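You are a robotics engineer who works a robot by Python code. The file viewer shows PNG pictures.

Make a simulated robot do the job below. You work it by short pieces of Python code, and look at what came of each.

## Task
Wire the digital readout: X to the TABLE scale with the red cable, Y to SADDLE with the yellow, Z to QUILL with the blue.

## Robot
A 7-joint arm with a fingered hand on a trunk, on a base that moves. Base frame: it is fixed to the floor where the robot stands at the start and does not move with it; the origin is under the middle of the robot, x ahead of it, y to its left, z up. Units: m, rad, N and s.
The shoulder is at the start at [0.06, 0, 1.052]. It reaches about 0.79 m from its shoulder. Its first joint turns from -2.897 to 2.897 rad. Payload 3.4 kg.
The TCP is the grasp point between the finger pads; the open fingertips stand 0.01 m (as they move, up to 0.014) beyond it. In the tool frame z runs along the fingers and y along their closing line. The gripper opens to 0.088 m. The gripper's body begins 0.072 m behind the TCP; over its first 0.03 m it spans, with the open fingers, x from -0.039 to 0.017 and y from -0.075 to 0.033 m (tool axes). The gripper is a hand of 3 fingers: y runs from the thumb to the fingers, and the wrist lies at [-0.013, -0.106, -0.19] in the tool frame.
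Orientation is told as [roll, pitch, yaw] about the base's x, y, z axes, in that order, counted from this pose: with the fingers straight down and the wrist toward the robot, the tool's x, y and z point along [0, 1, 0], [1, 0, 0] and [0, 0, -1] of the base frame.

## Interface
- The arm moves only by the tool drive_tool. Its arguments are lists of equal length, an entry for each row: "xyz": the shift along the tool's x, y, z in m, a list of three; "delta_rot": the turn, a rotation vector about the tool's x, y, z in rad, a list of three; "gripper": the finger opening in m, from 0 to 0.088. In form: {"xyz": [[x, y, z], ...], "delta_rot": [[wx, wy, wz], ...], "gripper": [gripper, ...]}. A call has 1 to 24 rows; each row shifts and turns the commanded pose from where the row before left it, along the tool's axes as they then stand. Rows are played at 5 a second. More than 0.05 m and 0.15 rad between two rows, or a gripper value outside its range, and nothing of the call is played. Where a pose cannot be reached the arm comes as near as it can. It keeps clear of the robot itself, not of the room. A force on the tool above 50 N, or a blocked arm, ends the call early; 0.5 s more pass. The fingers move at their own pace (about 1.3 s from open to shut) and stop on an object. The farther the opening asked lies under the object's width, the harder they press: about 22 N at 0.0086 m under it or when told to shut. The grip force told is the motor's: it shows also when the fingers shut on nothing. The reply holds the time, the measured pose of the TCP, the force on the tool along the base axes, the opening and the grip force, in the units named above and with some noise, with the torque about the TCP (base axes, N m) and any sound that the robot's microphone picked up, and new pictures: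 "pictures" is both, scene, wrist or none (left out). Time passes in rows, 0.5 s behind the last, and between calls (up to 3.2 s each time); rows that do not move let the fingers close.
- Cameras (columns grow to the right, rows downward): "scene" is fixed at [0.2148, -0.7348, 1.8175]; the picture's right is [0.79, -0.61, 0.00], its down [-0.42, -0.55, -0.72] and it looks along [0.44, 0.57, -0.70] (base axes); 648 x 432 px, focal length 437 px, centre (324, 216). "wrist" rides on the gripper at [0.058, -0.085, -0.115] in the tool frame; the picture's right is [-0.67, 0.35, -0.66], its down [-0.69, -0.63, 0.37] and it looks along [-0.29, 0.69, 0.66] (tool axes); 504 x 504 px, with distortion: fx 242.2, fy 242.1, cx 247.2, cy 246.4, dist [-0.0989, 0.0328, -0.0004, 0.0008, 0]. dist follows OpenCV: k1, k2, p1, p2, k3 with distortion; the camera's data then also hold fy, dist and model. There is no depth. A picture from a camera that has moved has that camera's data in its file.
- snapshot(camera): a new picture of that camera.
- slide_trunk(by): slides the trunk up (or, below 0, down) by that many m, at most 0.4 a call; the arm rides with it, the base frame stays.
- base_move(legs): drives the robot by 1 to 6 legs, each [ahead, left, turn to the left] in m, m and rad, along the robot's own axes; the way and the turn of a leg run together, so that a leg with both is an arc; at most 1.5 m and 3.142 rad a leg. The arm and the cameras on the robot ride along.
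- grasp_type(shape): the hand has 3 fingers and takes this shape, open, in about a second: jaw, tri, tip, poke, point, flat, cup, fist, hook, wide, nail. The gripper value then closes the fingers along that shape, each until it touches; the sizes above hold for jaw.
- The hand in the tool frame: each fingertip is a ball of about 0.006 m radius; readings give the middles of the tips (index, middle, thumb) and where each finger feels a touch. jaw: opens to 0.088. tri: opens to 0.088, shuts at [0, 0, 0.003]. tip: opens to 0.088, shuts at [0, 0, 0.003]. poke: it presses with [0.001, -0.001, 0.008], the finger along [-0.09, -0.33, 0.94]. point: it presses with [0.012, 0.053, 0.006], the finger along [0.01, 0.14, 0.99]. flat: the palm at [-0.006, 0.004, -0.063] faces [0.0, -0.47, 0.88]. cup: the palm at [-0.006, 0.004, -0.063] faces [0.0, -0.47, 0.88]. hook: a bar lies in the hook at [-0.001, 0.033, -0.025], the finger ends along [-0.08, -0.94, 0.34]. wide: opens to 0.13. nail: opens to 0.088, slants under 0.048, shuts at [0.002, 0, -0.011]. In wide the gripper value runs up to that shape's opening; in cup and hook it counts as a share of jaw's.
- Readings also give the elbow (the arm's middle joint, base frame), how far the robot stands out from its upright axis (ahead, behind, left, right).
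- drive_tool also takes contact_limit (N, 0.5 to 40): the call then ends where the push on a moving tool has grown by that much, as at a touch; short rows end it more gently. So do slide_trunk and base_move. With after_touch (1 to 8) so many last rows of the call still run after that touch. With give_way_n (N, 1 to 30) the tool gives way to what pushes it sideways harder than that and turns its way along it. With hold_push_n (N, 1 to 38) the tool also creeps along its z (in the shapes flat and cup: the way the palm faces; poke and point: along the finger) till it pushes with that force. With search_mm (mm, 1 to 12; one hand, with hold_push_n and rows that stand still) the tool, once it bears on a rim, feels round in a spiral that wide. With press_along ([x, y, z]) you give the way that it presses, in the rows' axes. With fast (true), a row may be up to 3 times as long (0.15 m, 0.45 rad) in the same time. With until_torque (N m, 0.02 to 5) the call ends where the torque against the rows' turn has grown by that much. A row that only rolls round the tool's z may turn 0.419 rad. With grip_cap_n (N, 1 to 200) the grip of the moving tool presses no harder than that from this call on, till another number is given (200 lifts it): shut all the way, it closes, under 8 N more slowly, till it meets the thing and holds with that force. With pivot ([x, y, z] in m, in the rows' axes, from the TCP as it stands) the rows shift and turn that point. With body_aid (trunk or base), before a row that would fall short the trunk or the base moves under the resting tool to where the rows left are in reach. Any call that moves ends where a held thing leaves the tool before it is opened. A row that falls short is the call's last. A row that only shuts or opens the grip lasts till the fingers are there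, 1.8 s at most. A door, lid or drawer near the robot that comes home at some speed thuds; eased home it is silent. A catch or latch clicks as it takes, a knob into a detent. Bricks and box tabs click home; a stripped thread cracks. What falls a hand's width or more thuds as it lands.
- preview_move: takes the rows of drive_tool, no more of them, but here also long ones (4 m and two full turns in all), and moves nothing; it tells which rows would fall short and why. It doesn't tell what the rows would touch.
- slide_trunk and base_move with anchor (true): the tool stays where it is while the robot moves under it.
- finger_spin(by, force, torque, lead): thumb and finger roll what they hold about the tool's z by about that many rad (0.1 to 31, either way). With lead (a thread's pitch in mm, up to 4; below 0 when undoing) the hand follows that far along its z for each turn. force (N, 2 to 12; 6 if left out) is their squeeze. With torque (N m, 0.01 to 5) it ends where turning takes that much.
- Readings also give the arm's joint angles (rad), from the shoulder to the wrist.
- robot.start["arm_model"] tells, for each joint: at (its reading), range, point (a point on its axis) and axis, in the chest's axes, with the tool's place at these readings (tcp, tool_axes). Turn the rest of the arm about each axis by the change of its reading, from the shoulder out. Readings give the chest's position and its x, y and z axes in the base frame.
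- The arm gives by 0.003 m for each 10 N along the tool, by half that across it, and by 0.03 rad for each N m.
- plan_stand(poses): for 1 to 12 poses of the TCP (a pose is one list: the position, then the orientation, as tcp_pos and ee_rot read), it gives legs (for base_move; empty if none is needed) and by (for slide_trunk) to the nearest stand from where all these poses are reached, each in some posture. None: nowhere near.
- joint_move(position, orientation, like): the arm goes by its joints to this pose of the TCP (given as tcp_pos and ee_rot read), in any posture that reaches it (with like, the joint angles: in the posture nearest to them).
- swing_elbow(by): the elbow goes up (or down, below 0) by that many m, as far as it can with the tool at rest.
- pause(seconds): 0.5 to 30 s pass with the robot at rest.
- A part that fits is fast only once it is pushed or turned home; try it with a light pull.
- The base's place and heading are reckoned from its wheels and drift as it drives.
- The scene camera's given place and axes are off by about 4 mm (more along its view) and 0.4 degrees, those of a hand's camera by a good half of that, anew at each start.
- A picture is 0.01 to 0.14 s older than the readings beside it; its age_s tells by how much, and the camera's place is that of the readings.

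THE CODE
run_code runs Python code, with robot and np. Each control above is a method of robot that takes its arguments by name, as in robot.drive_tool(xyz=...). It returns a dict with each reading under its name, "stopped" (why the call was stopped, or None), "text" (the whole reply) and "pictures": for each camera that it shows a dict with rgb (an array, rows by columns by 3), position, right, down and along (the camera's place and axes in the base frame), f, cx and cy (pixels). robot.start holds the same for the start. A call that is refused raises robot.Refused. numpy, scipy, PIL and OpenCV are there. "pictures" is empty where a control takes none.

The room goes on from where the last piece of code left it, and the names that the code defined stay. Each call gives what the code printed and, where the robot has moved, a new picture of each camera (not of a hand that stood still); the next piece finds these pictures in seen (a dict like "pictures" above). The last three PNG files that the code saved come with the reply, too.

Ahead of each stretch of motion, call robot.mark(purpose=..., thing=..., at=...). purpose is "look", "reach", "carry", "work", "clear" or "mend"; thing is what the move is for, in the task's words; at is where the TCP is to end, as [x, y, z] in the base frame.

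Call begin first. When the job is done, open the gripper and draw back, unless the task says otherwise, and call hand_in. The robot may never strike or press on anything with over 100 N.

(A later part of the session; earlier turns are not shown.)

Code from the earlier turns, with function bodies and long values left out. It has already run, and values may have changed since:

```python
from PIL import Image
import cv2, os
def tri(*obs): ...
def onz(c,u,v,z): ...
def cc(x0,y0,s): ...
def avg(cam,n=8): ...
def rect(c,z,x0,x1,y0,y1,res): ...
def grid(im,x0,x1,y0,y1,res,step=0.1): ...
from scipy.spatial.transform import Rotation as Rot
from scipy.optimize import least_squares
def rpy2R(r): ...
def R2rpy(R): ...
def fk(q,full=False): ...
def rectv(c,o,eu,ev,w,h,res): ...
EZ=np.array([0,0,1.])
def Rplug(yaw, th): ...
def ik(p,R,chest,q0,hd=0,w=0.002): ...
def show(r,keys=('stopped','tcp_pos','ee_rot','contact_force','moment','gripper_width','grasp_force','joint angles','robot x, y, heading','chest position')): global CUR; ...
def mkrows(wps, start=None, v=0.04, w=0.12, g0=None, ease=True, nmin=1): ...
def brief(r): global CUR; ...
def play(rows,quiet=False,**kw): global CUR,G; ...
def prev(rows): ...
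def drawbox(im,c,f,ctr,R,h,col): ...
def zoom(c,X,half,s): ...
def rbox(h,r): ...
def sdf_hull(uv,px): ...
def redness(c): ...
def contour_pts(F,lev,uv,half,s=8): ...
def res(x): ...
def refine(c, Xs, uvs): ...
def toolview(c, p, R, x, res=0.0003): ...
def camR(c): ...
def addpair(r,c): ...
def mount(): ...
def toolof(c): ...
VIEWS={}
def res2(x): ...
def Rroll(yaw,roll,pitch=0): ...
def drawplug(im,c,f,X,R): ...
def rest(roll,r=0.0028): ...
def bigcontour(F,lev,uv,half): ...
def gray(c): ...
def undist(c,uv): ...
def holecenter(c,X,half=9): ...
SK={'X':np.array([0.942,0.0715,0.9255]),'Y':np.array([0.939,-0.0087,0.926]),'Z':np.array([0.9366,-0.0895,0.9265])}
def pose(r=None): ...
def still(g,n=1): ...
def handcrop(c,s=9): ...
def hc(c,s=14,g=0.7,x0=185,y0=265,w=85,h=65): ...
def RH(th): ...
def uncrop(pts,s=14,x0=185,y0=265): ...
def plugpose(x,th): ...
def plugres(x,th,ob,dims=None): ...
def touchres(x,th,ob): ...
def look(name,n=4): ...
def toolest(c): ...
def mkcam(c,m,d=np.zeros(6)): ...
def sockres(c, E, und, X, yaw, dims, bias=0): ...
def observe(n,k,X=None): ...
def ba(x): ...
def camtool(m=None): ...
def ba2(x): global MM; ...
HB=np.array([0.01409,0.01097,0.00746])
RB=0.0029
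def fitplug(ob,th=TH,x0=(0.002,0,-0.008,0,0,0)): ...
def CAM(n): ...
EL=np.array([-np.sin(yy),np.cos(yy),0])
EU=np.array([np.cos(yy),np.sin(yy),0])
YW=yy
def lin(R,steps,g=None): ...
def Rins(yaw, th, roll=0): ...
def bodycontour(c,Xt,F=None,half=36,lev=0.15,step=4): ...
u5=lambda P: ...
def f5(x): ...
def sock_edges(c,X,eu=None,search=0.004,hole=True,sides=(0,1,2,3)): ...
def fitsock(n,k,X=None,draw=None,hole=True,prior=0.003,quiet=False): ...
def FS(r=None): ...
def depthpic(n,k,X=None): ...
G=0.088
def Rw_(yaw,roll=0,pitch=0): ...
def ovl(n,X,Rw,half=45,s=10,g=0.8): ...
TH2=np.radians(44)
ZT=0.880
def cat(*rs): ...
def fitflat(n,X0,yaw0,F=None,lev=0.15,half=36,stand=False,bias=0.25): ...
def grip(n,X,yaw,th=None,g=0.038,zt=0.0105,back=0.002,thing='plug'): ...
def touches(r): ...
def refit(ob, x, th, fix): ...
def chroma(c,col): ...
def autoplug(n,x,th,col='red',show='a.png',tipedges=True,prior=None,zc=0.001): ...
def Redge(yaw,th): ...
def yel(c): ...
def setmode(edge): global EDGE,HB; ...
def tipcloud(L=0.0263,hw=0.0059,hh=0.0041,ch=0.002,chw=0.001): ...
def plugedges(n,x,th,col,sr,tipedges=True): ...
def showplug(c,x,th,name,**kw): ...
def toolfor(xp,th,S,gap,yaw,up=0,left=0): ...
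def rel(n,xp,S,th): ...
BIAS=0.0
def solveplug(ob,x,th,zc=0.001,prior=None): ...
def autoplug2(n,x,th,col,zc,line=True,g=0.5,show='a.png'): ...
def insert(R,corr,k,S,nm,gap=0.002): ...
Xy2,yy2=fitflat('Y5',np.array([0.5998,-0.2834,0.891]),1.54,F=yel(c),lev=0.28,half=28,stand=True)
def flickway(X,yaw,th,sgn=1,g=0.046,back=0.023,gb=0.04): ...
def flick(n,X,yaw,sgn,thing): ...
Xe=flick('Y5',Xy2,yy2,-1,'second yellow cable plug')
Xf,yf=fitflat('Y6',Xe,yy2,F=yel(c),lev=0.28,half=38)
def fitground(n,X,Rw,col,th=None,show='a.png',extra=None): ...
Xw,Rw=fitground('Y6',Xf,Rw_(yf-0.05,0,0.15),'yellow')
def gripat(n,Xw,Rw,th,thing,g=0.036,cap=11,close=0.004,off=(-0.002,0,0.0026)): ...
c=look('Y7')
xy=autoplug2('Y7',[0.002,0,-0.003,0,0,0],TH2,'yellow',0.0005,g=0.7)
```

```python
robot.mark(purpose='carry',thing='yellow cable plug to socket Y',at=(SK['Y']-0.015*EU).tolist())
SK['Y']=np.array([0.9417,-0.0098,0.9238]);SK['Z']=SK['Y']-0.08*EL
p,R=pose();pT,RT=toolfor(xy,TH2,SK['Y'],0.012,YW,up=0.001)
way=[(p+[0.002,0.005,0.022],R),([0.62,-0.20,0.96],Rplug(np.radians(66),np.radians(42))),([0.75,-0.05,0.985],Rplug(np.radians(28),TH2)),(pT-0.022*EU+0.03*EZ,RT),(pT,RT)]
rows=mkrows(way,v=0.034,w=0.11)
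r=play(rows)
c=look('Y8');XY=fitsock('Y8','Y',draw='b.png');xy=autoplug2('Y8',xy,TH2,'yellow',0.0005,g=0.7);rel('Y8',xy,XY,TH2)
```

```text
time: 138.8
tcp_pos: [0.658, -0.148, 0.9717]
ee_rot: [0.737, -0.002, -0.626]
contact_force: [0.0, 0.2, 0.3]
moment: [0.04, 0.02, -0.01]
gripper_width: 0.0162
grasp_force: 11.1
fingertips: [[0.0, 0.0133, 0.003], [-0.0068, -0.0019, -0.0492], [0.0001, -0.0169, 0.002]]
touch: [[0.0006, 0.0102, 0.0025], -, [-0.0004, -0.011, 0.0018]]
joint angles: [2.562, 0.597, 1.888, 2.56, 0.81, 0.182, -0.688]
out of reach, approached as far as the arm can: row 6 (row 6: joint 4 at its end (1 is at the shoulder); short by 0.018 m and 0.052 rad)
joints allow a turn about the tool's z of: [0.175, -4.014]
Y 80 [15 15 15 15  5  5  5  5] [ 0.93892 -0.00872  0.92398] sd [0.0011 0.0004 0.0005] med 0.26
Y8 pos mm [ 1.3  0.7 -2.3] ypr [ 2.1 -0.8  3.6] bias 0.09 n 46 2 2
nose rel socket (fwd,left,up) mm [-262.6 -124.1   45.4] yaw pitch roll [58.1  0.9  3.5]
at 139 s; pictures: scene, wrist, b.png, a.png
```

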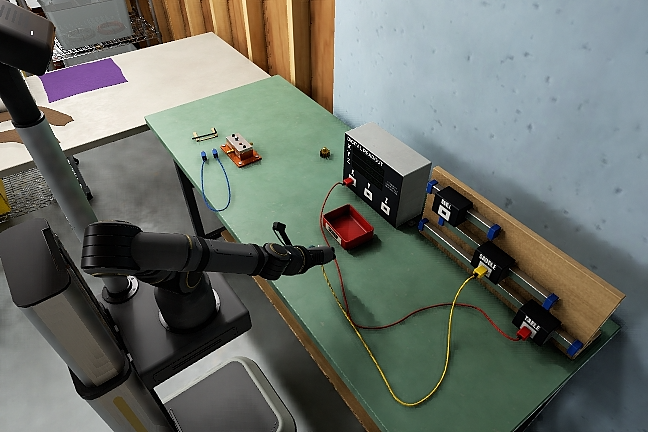

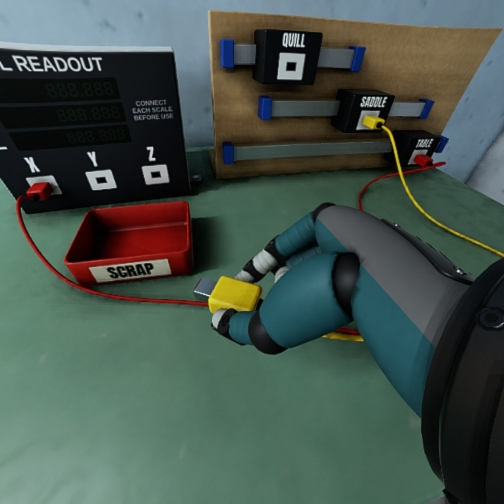

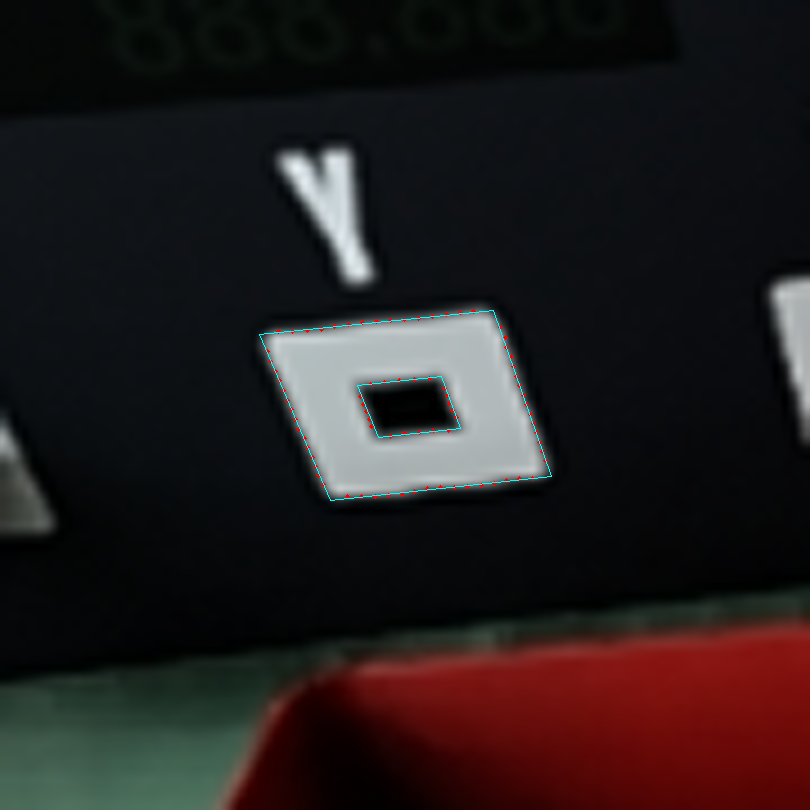

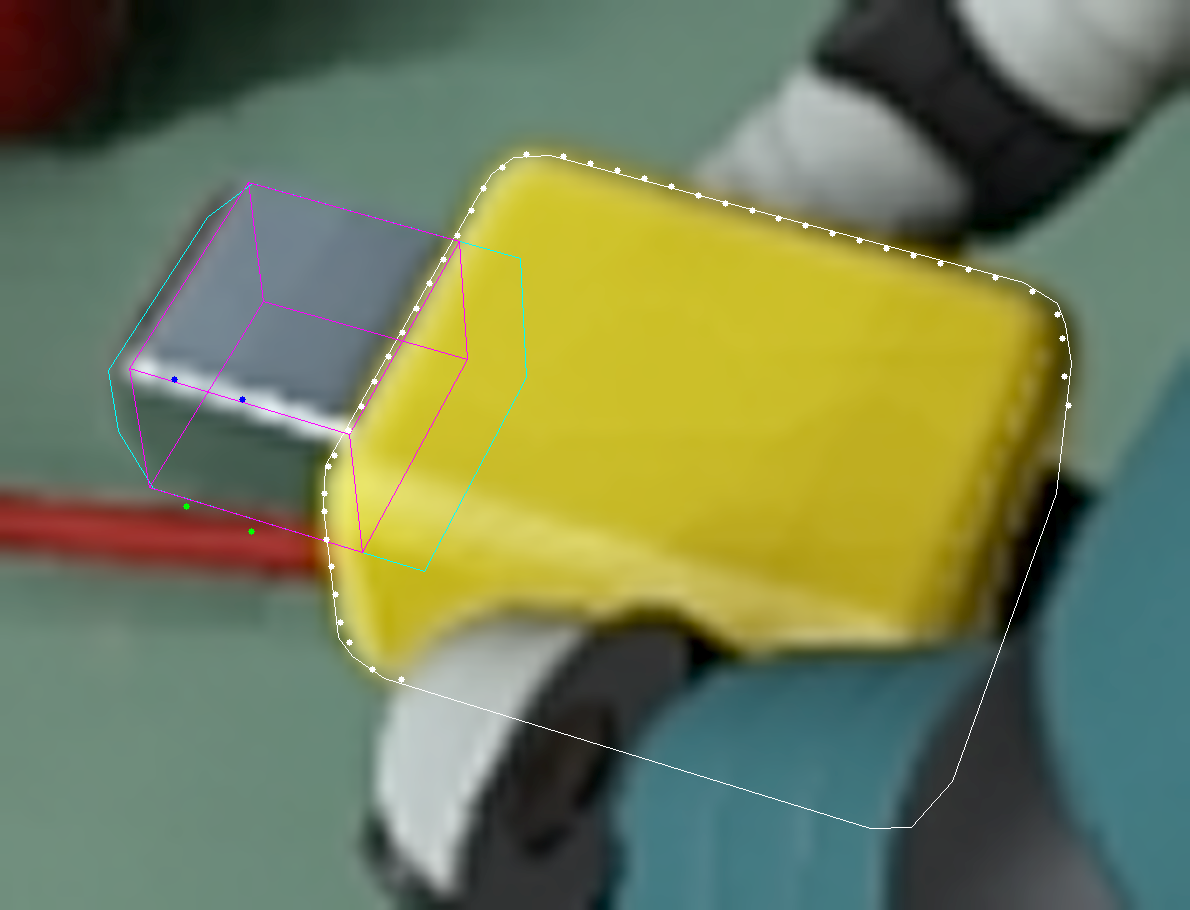

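```python
import inspect
print(pose()); print(xy, TH2, G)
```

```text
(array([ 0.65802, -0.14741,  0.97205]), array([[ 0.43223,  0.81035,  0.39562],
       [ 0.6011 , -0.58594,  0.54346],
       [ 0.6722 ,  0.00291, -0.74036]]))
[ 0.00132  0.0007  -0.00234  0.03616 -0.01457  0.06212] 0.767944870877505 0.004
at 139 s; pictures: none, as the robot has not moved
```

```python
pT,RT=toolfor(xy,TH2,SK['Y'],0.012,YW,up=0.001)
print(pT)
wp=[(np.array([0.76,-0.09,0.985]),Rplug(np.radians(33),TH2),G),(pT-0.03*EU+0.035*EZ,RT,G),(pT,RT,G)]
rows=mkrows(wp,v=0.028,w=0.1)
prev(rows)
Image.fromarray(robot.snapshot(camera='scene')['pictures']['scene']['rgb']).resize((1296,864),Image.LANCZOS).save('s.png')
Image.fromarray(robot.snapshot(camera='wrist')['pictures']['wrist']['rgb']).resize((1008,1008),Image.LANCZOS).save('w.png')
```

```text
[ 0.9021  -0.009    0.92719]
13 rows
every row is in reach
fingertips at the last pose, as now bent (base frame): [[0.903, -0.023, 0.927], [0.863, -0.004, 0.959], [0.904, 0.006, 0.926]]
at 139 s; pictures: scene, wrist, s.png, w.png
```

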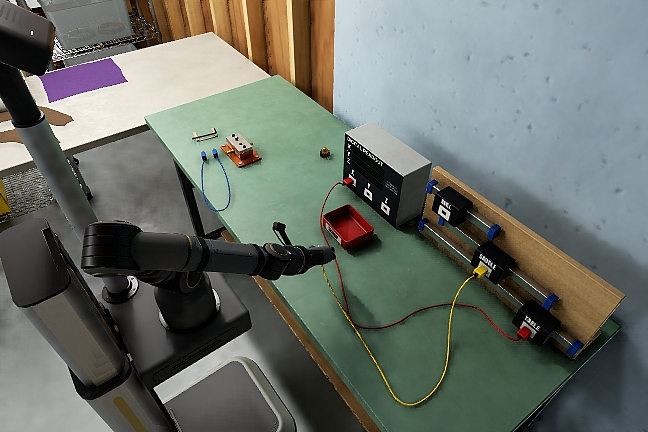

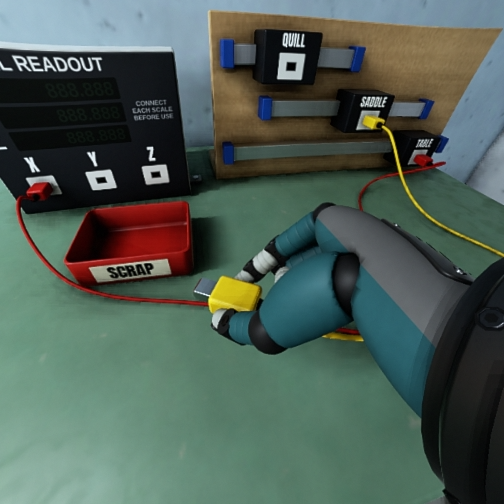

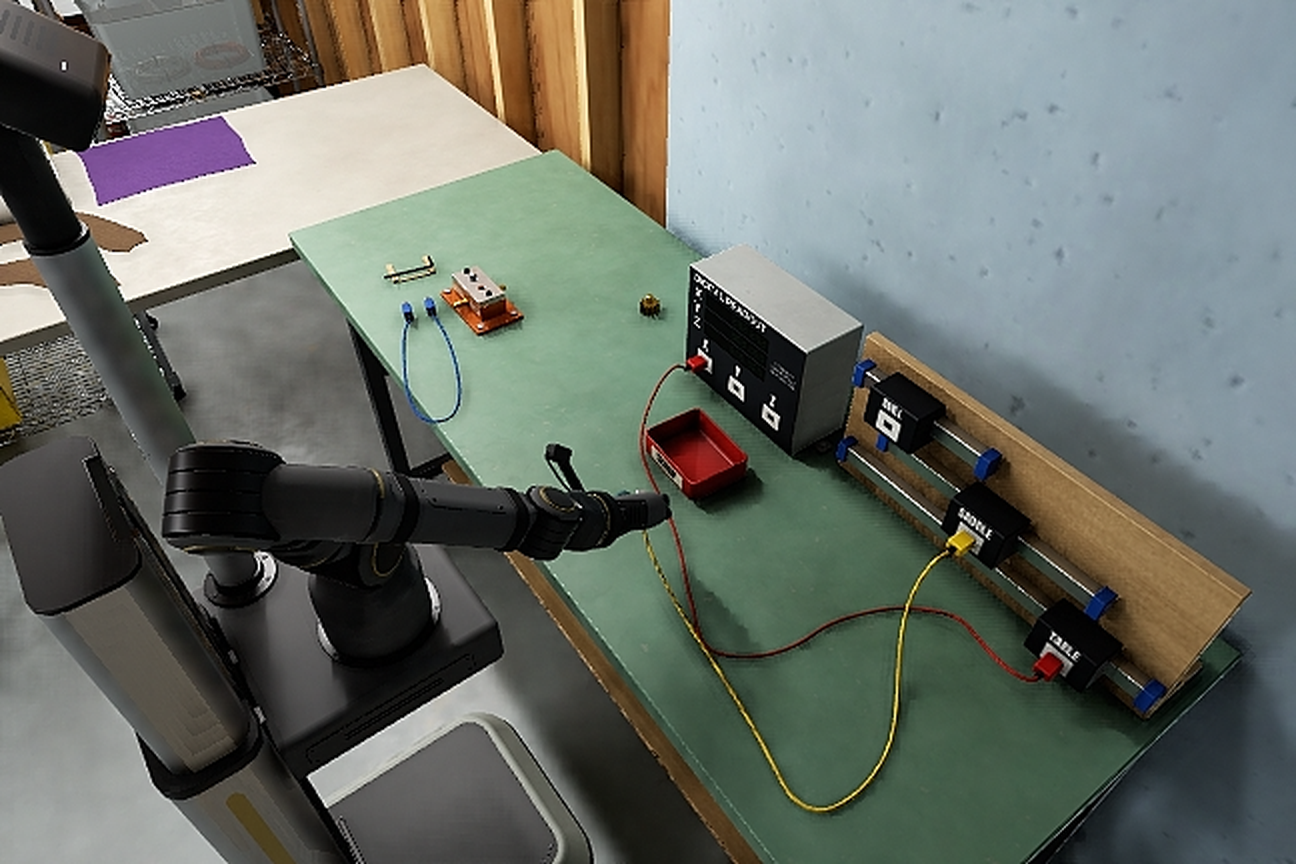

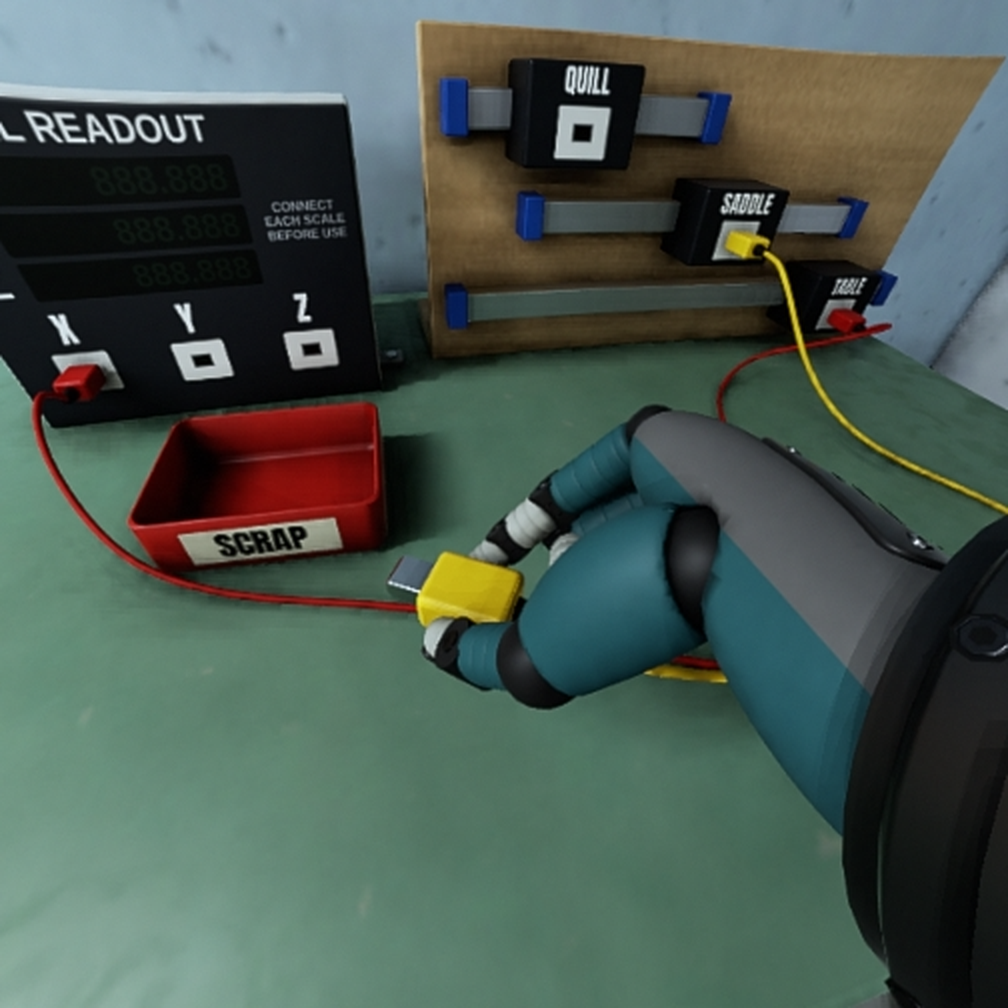

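```python
robot.mark(purpose='carry',thing='yellow plug to readout socket Y',at=pT.tolist())
r=play(rows)
look('y1')
xy=autoplug2('y1',xy,TH2,'yellow',zc if 'zc' in dir() else None) if False else xy
Image.fromarray(VIEWS['y1']['rgb'].astype(np.uint8)).resize((1008,1008),Image.LANCZOS).save('w.png')
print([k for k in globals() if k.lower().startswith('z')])
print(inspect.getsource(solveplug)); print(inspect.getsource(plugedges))
```

```text
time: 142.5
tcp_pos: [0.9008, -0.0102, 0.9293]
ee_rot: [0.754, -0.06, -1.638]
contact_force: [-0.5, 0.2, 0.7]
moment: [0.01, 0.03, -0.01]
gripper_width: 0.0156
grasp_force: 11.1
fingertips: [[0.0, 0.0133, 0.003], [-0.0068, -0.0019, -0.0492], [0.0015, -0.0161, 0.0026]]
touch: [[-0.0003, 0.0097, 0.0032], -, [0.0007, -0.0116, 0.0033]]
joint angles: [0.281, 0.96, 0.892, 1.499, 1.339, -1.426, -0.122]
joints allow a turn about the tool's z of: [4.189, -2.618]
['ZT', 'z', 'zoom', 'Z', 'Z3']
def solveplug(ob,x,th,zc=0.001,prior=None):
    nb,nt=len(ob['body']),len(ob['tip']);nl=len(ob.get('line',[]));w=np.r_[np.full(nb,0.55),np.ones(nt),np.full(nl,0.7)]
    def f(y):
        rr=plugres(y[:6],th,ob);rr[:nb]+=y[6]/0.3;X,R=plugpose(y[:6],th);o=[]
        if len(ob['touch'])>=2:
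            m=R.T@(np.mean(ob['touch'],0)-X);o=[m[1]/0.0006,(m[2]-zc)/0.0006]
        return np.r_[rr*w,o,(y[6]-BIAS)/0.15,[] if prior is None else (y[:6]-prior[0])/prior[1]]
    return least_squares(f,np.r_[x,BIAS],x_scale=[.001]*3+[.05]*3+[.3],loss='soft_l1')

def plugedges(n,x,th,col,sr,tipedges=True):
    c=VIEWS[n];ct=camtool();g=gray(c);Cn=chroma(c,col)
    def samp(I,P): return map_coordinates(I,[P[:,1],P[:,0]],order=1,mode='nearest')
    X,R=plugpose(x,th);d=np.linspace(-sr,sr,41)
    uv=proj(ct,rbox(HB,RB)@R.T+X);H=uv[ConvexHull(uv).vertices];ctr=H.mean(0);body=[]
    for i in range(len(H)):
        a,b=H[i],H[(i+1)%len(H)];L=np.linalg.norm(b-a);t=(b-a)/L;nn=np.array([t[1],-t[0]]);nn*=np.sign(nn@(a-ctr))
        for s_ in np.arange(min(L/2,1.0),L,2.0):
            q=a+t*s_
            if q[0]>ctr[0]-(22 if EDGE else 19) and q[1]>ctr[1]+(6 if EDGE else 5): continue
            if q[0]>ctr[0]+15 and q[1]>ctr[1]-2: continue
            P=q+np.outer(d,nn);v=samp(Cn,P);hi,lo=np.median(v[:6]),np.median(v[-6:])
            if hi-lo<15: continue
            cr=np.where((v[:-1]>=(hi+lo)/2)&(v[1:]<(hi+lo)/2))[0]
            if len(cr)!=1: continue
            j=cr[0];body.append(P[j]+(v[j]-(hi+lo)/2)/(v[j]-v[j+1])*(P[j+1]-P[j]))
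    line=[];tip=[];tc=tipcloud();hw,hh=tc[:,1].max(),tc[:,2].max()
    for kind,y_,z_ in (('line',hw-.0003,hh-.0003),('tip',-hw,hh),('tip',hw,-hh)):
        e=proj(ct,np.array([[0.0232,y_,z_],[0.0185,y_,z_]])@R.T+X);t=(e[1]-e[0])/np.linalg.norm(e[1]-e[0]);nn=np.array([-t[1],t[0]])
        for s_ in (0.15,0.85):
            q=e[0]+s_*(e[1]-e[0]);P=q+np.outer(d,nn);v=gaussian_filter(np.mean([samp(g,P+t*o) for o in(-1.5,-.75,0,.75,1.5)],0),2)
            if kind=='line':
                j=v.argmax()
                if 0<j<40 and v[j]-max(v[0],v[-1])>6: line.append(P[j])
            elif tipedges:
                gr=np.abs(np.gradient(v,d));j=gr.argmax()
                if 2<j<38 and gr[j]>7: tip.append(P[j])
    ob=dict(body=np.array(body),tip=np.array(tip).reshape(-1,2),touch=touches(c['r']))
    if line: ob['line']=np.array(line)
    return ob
at 143 s; pictures: scene, wrist, w.png
```

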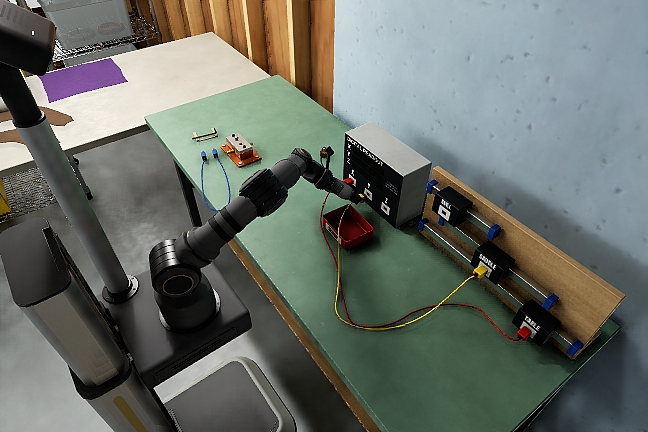

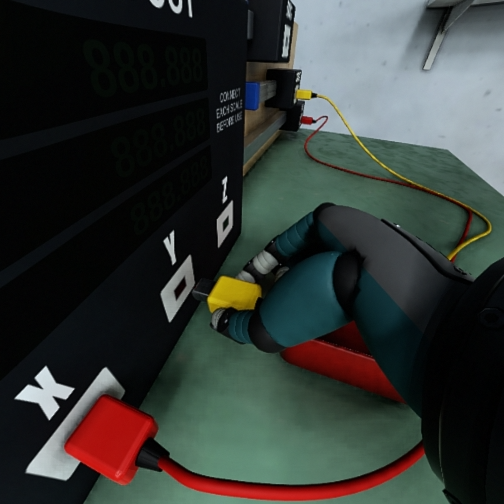

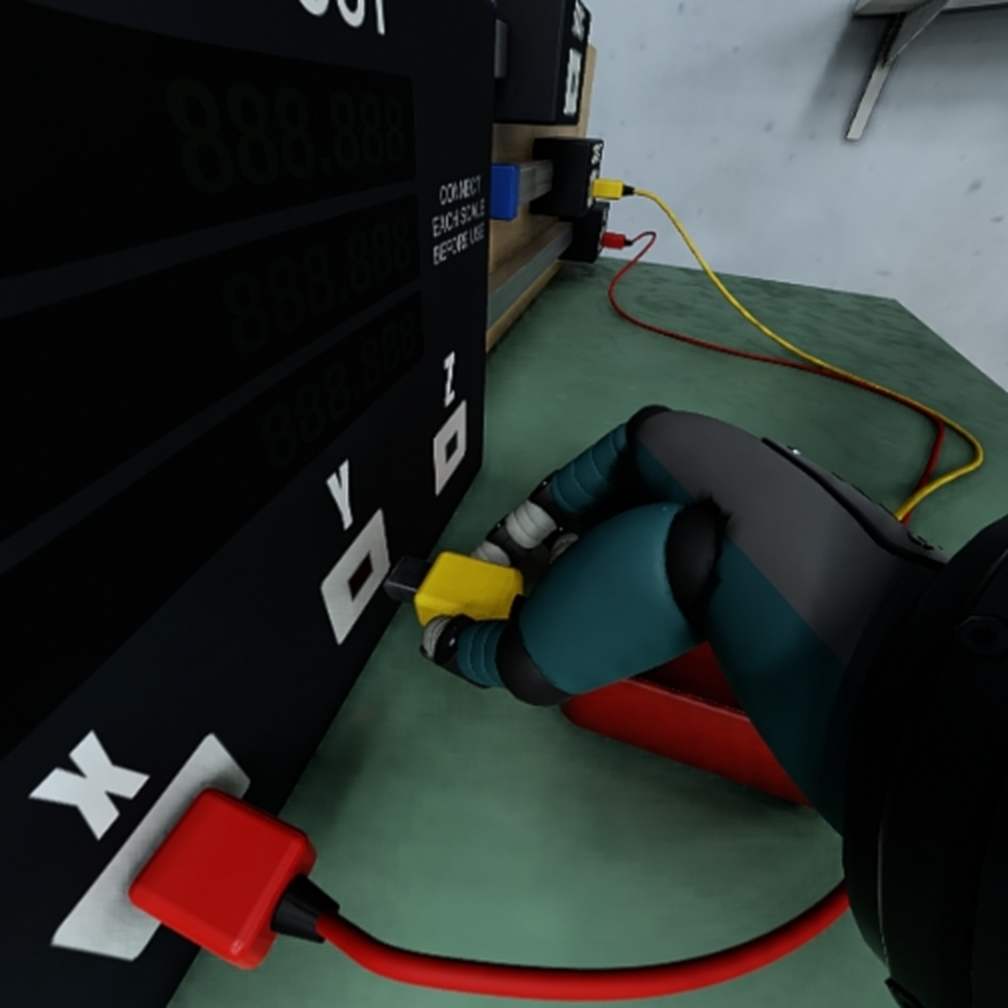

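```python
print(BIAS)
xy1=autoplug2('y1',xy,TH2,'yellow',0.0015,g=0.45)
SY=fitsock('y1','Y',draw='b.png',prior=0.002)
print(SY-SK['Y'])
rel('y1',xy1,SY,TH2); rel('y1',xy,SY,TH2)
SZ=fitsock('y1','Z',prior=0.002)
# tray in scene
c=avg('scene',3)
im=np.clip(c['rgb'],0,255).astype(np.uint8)
Image.fromarray(im[170:280,290:420]).resize((1040,880),Image.LANCZOS).save('s.png')
```

```text
0.0
y1 pos mm [ 1.9  0.  -3.2] ypr [0.8 0.5 1.4] bias -0.02 n 47 2 2
Y 80 [15 15 15 15  5  5  5  5] [ 0.94025 -0.00828  0.92354] sd [0.0002 0.0002 0.0004] med 0.56
[-0.00145  0.00152 -0.00026]
nose rel socket (fwd,left,up) mm [-11.2  -2.8   1.6] yaw pitch roll [-1.2  1.3 -2. ]
nose rel socket (fwd,left,up) mm [-11.7  -1.4   3. ] yaw pitch roll [0.1 0.1 0.1]
Z 80 [15 15 15 15  5  5  5  5] [ 0.9378  -0.08795  0.92381] sd [0.0003 0.0007 0.0005] med 0.32
at 143 s; pictures: a.png, b.png, s.png
```

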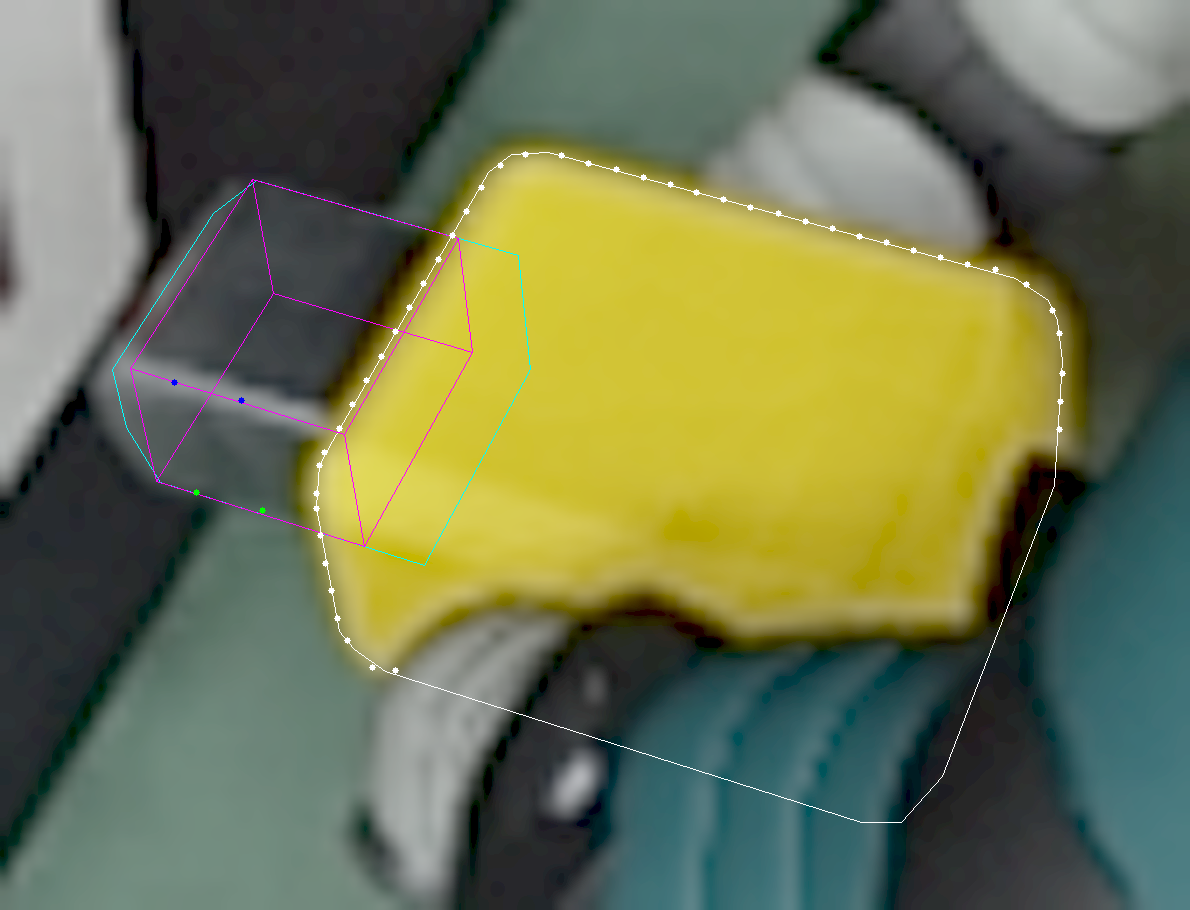

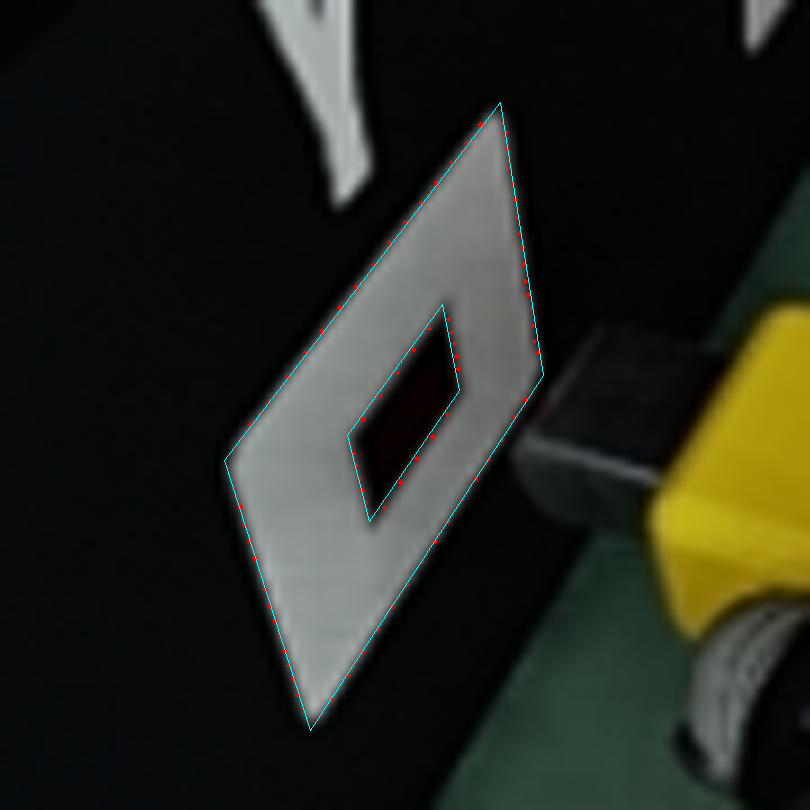

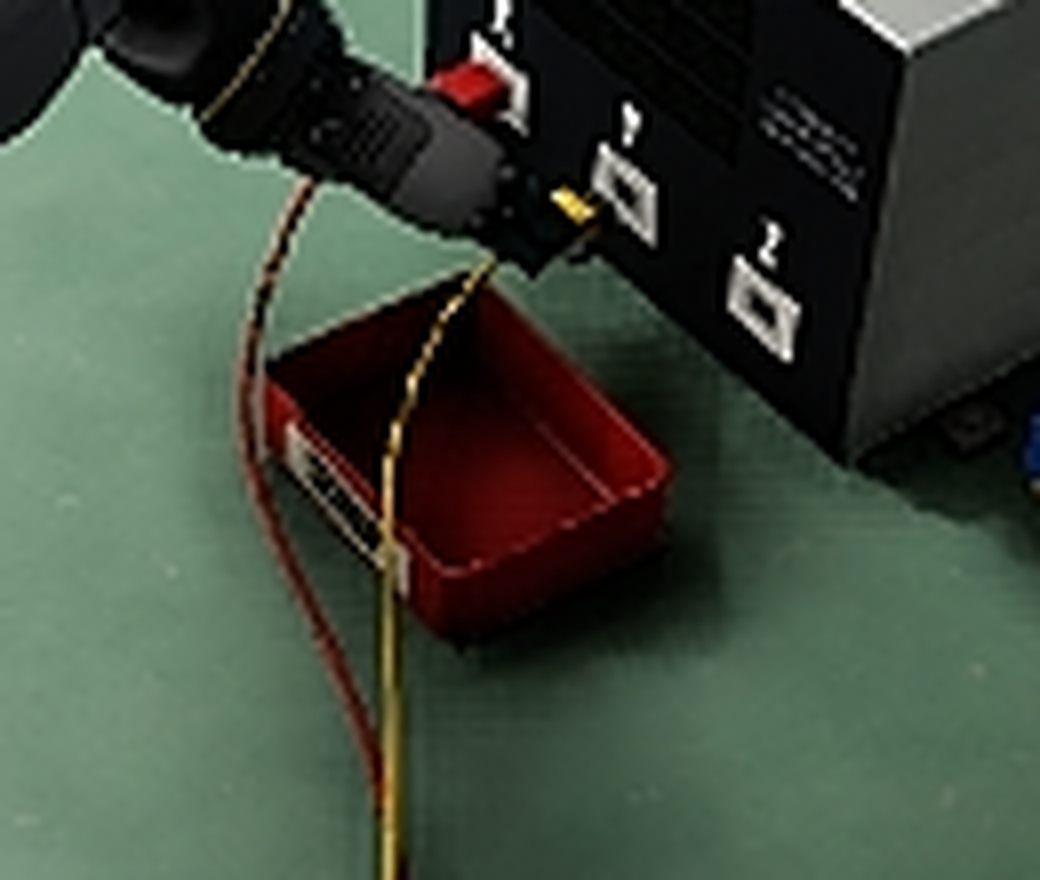

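```python
for zc_ in (0.0,0.0007):
    xy1=autoplug2('y1',xy,TH2,'yellow',zc_,g=0.45)
    rel('y1',xy1,SY,TH2)
X_,R_=plugpose(xy1,TH2); print([ (R_.T@(t-X_)*1000).round(1) for t in touches(VIEWS['y1']['r'])])
print(HB)
```

```text
y1 pos mm [ 1.6  0.6 -2.2] ypr [0.8 0.4 1.4] bias 0.05 n 47 2 2
nose rel socket (fwd,left,up) mm [-11.5  -2.1   2.5] yaw pitch roll [-1.2  1.2 -2. ]
y1 pos mm [ 1.7  0.4 -2.7] ypr [0.8 0.4 1.5] bias 0.01 n 47 2 2
nose rel socket (fwd,left,up) mm [-11.4  -2.4   2.1] yaw pitch roll [-1.2  1.3 -1.9]
[array([  0.2, -10.1,   0.5]), array([ 1.2, 11.2,  0.5])]
[0.01409 0.01097 0.00746]
at 143 s; pictures: a.png
```

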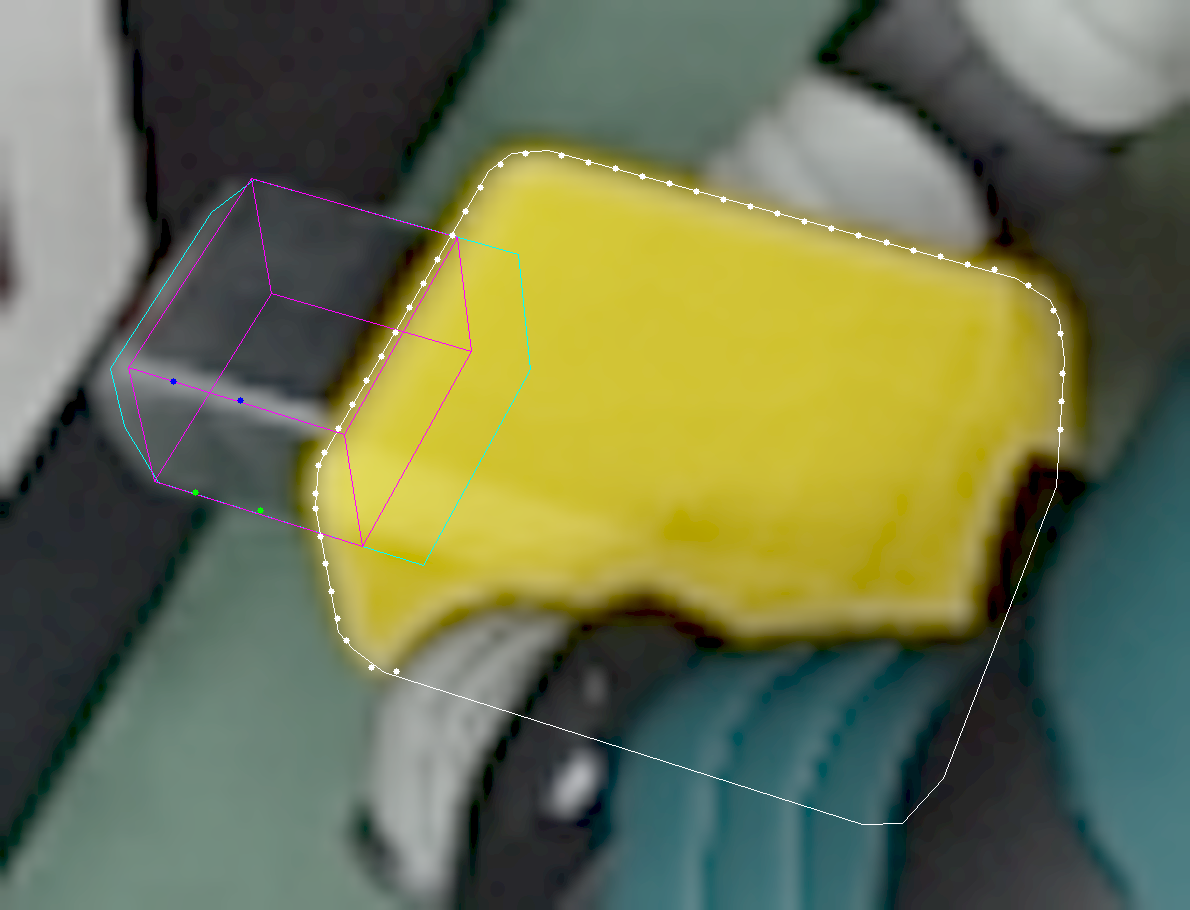

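```python
xy=xy1; SK['Y']=SY
pT,RT=toolfor(xy,TH2,SY,0.002,YW,up=0.0002)
r=play(mkrows([(pT,RT,G)],start=toolest(VIEWS['y1']),v=0.005,ease=False),contact_limit=4,quiet=True)
print(FS(),r['stopped'])
look('y2')
xy2=autoplug2('y2',xy,TH2,'yellow',0.0007,g=0.45,line=True)
SY2=fitsock('y2','Y',draw='b.png',hole=False,prior=0.001)
rel('y2',xy2,SY2,TH2); rel('y2',xy,SY,TH2);rel('y2',xy,SY2,TH2)
```

```text
[-0.36667 -1.01269  0.3    ] None
y2 pos mm [ 1.7  0.  -3.1] ypr [2.1 4.2 1.2] bias 0.03 n 46 4 2
Y 53 [15 15 15  8] [ 0.94126 -0.00744  0.92294] sd [0.0002 0.0003 0.0003] med 0.4
nose rel socket (fwd,left,up) mm [-1.7 -0.2 -2.1] yaw pitch roll [ 1.1  3.8 -0.4]
nose rel socket (fwd,left,up) mm [-0.7  0.5 -0.5] yaw pitch roll [-0.1 -0.  -0. ]
nose rel socket (fwd,left,up) mm [-1.7 -0.4  0.1] yaw pitch roll [-0.1 -0.  -0. ]
at 144 s; pictures: scene, wrist, a.png, b.png
```

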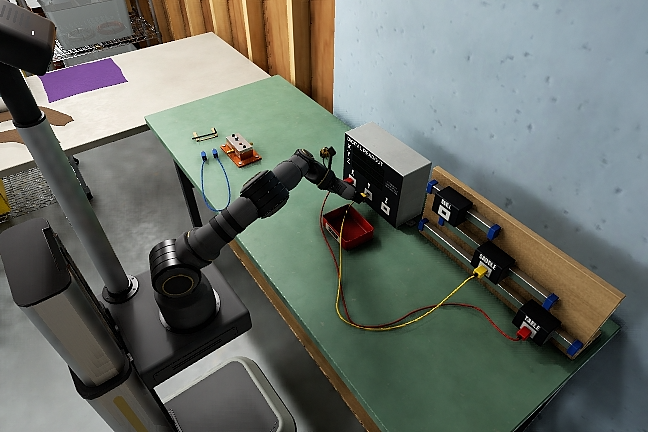

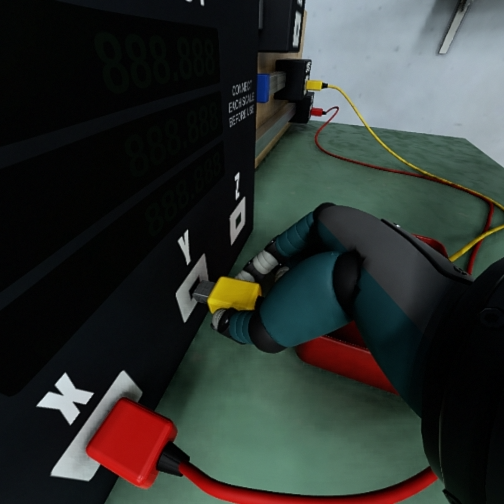

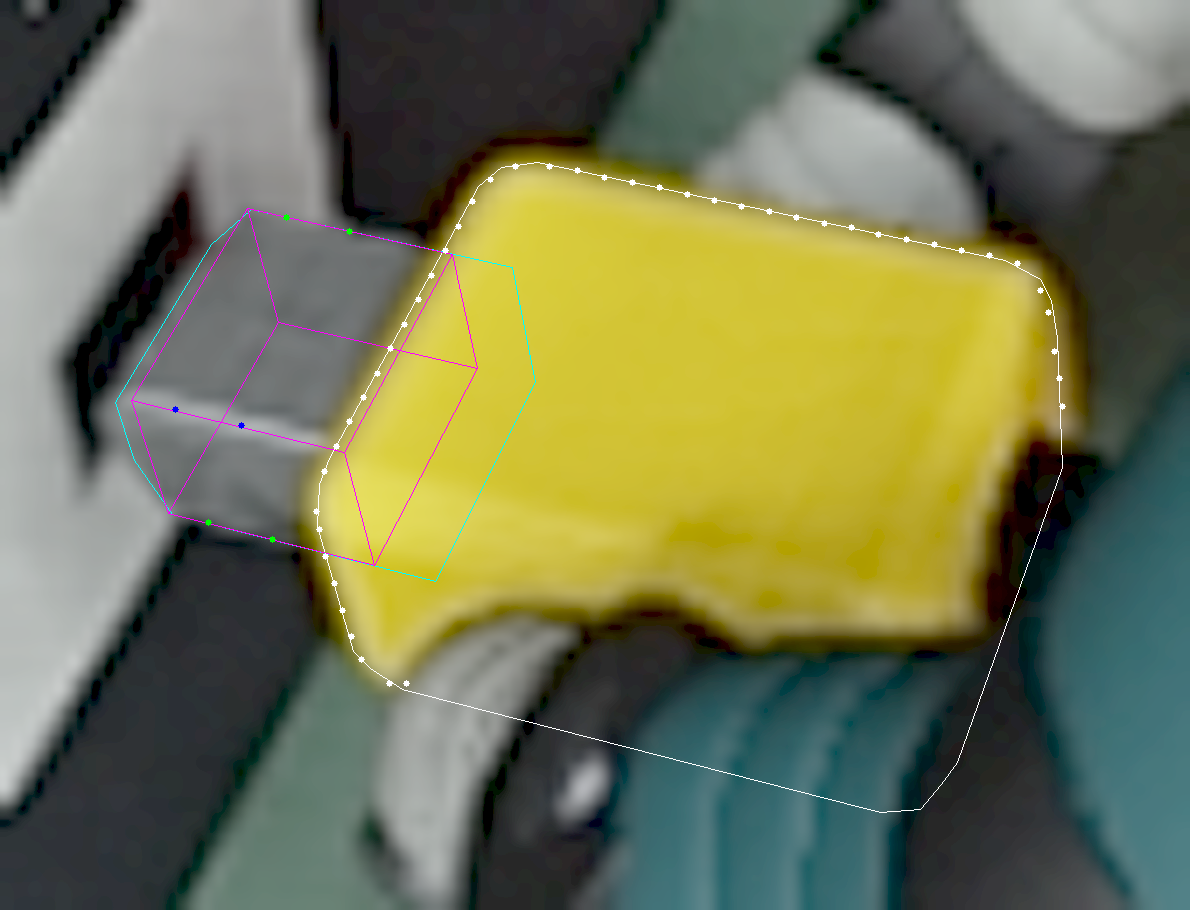

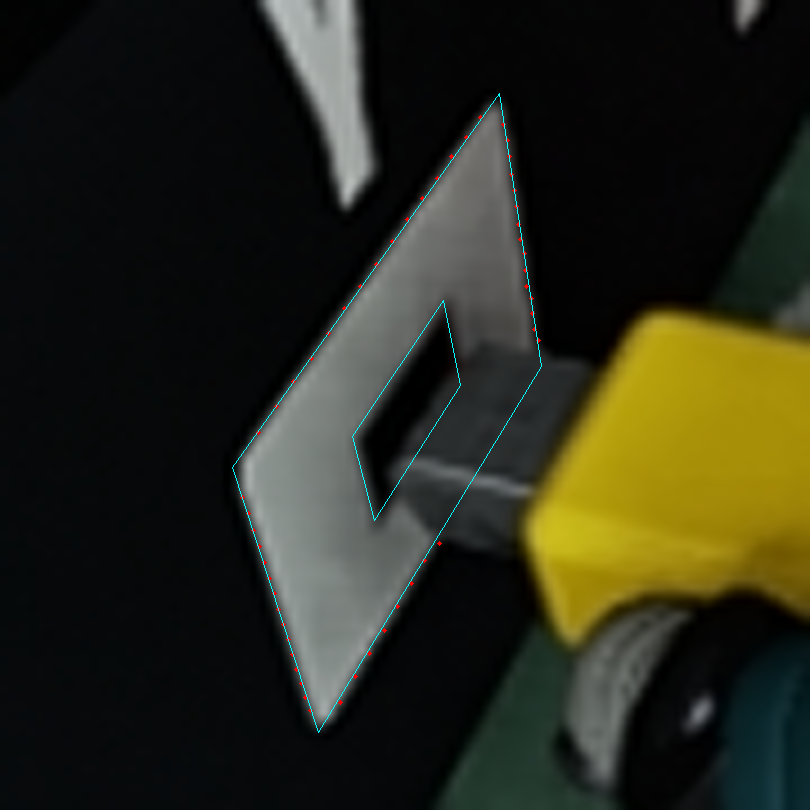

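```python
p,R=toolest(VIEWS['y2']);X_,Rp=plugpose(xy2,TH2);nose=p+R@X_+(R@Rp)[:,0]*0.0263
dR=Rot.from_rotvec(-np.radians(2.0)*EL-np.radians(0.8)*EZ).as_matrix()
nose2=nose+0.0021*EZ+0.0002*EL
RT=dR@R;pT=nose2+dR@(p-nose)
print(pT-p)
r=play(mkrows([(pT,RT,G)],start=(p,R),v=0.005,ease=False),quiet=True)
print(FS(),r['stopped'])
look('y3')
xy3=autoplug2('y3',xy2,TH2,'yellow',0.0007,g=0.45,line=True)
SY3=fitsock('y3','Y',X=SY2,draw='b.png',hole=False,prior=0.001)
rel('y3',xy3,SY3,TH2);rel('y3',xy3,SY2,TH2)
```

```text
[-0.00014  0.0006   0.00112]
[-0.08339 -0.50304  0.6    ] None
y3 pos mm [ 1.5  0.5 -2.5] ypr [2.2 5.3 0.9] bias 0.05 n 46 4 2
Y 53 [15 15 15  8] [ 0.94136 -0.00868  0.92314] sd [0.0002 0.0002 0.0003] med 0.47
nose rel socket (fwd,left,up) mm [-2.4  1.4  0.1] yaw pitch roll [ 0.8  2.7 -0.4]
nose rel socket (fwd,left,up) mm [-2.3  0.1  0.3] yaw pitch roll [ 0.8  2.7 -0.4]
at 145 s; pictures: scene, wrist, a.png, b.png
```

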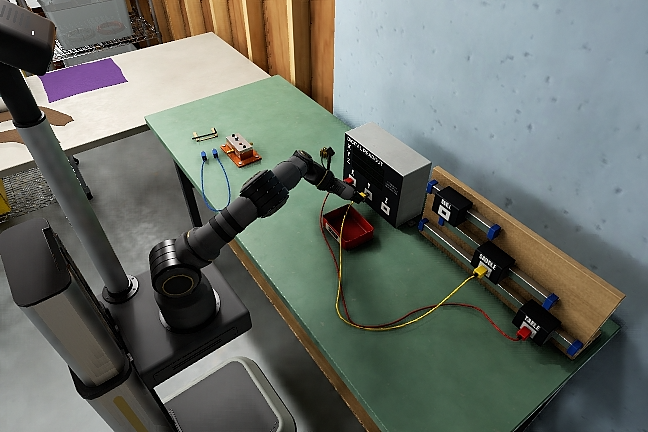

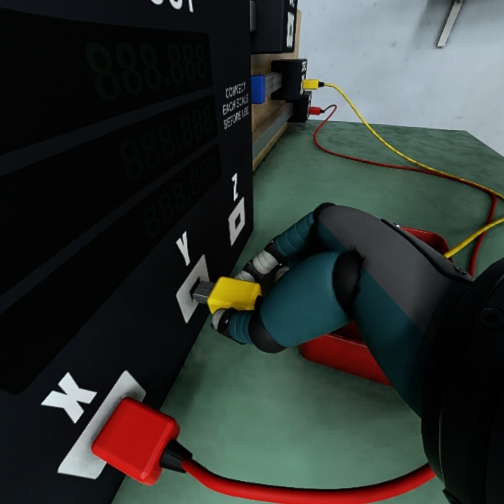

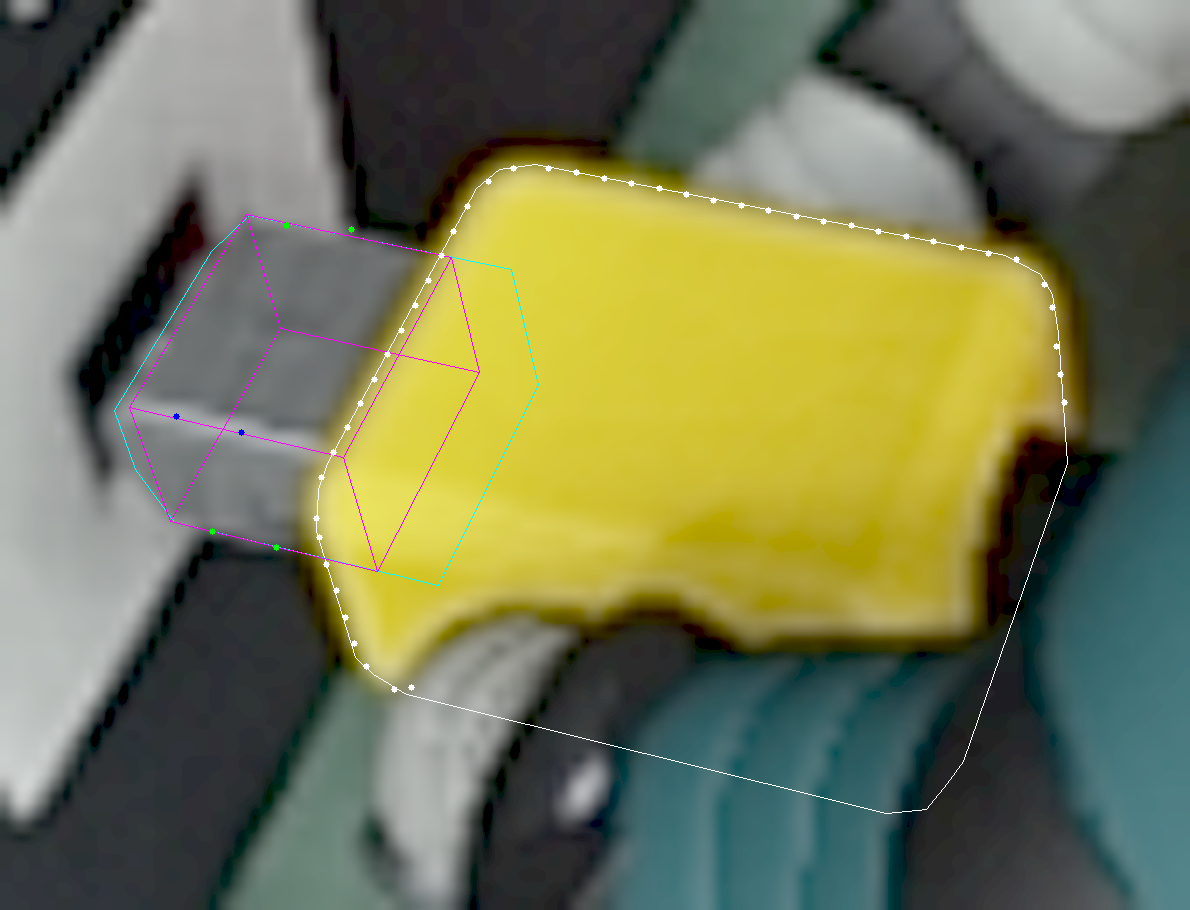

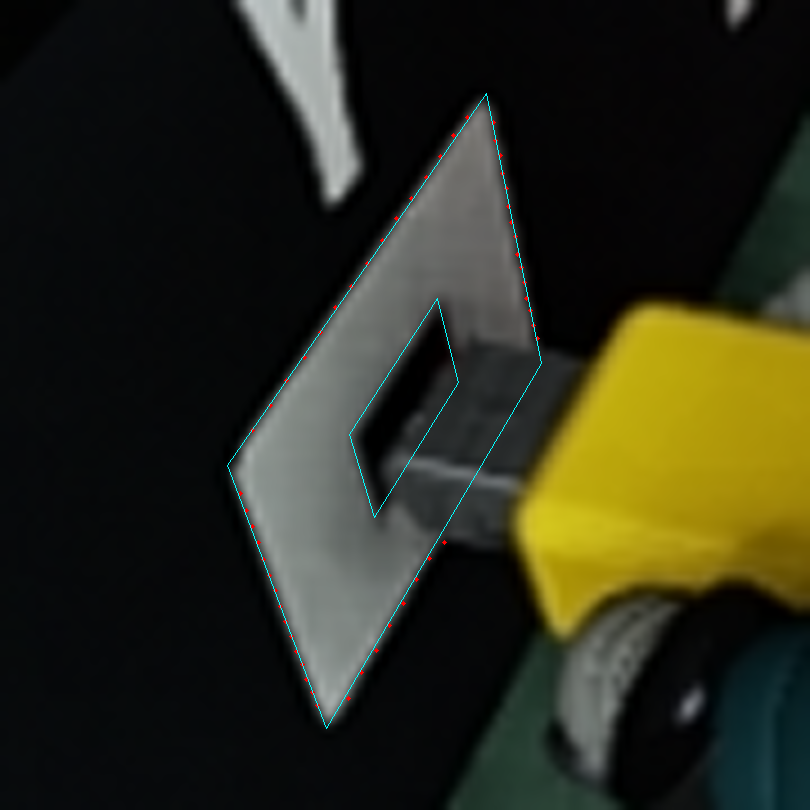

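```python
robot.mark(purpose='work',thing='push yellow plug into socket Y',at=(pT+0.014*EU).tolist())
R=pose()[1]
d=insert(R,(-0.0011,0.0002),'Y',SY3,'y4',gap=0.0023)
look('y4')
xy4=autoplug2('y4',xy3,TH2,'yellow',0.0007,g=0.45,line=False)
rel('y4',xy4,SY3,TH2)
```

```text
STOPPED stopped in row 7: the force on the tool changed by as much as was asked; the commanded pose now lies on the row's line, as far along as the tool got
depth about 4.9 [-0.83267  0.97297 -0.2    ] [-0.02, 0.04, 0.05]
y4 pos mm [ 1.1  0.2 -2.7] ypr [3.6 6.9 1.2] bias 0.0 n 46 4 0
nose rel socket (fwd,left,up) mm [4.4 1.8 0.5] yaw pitch roll [ 2.2  4.4 -0.2]
at 147 s; pictures: scene, wrist, a.png
```

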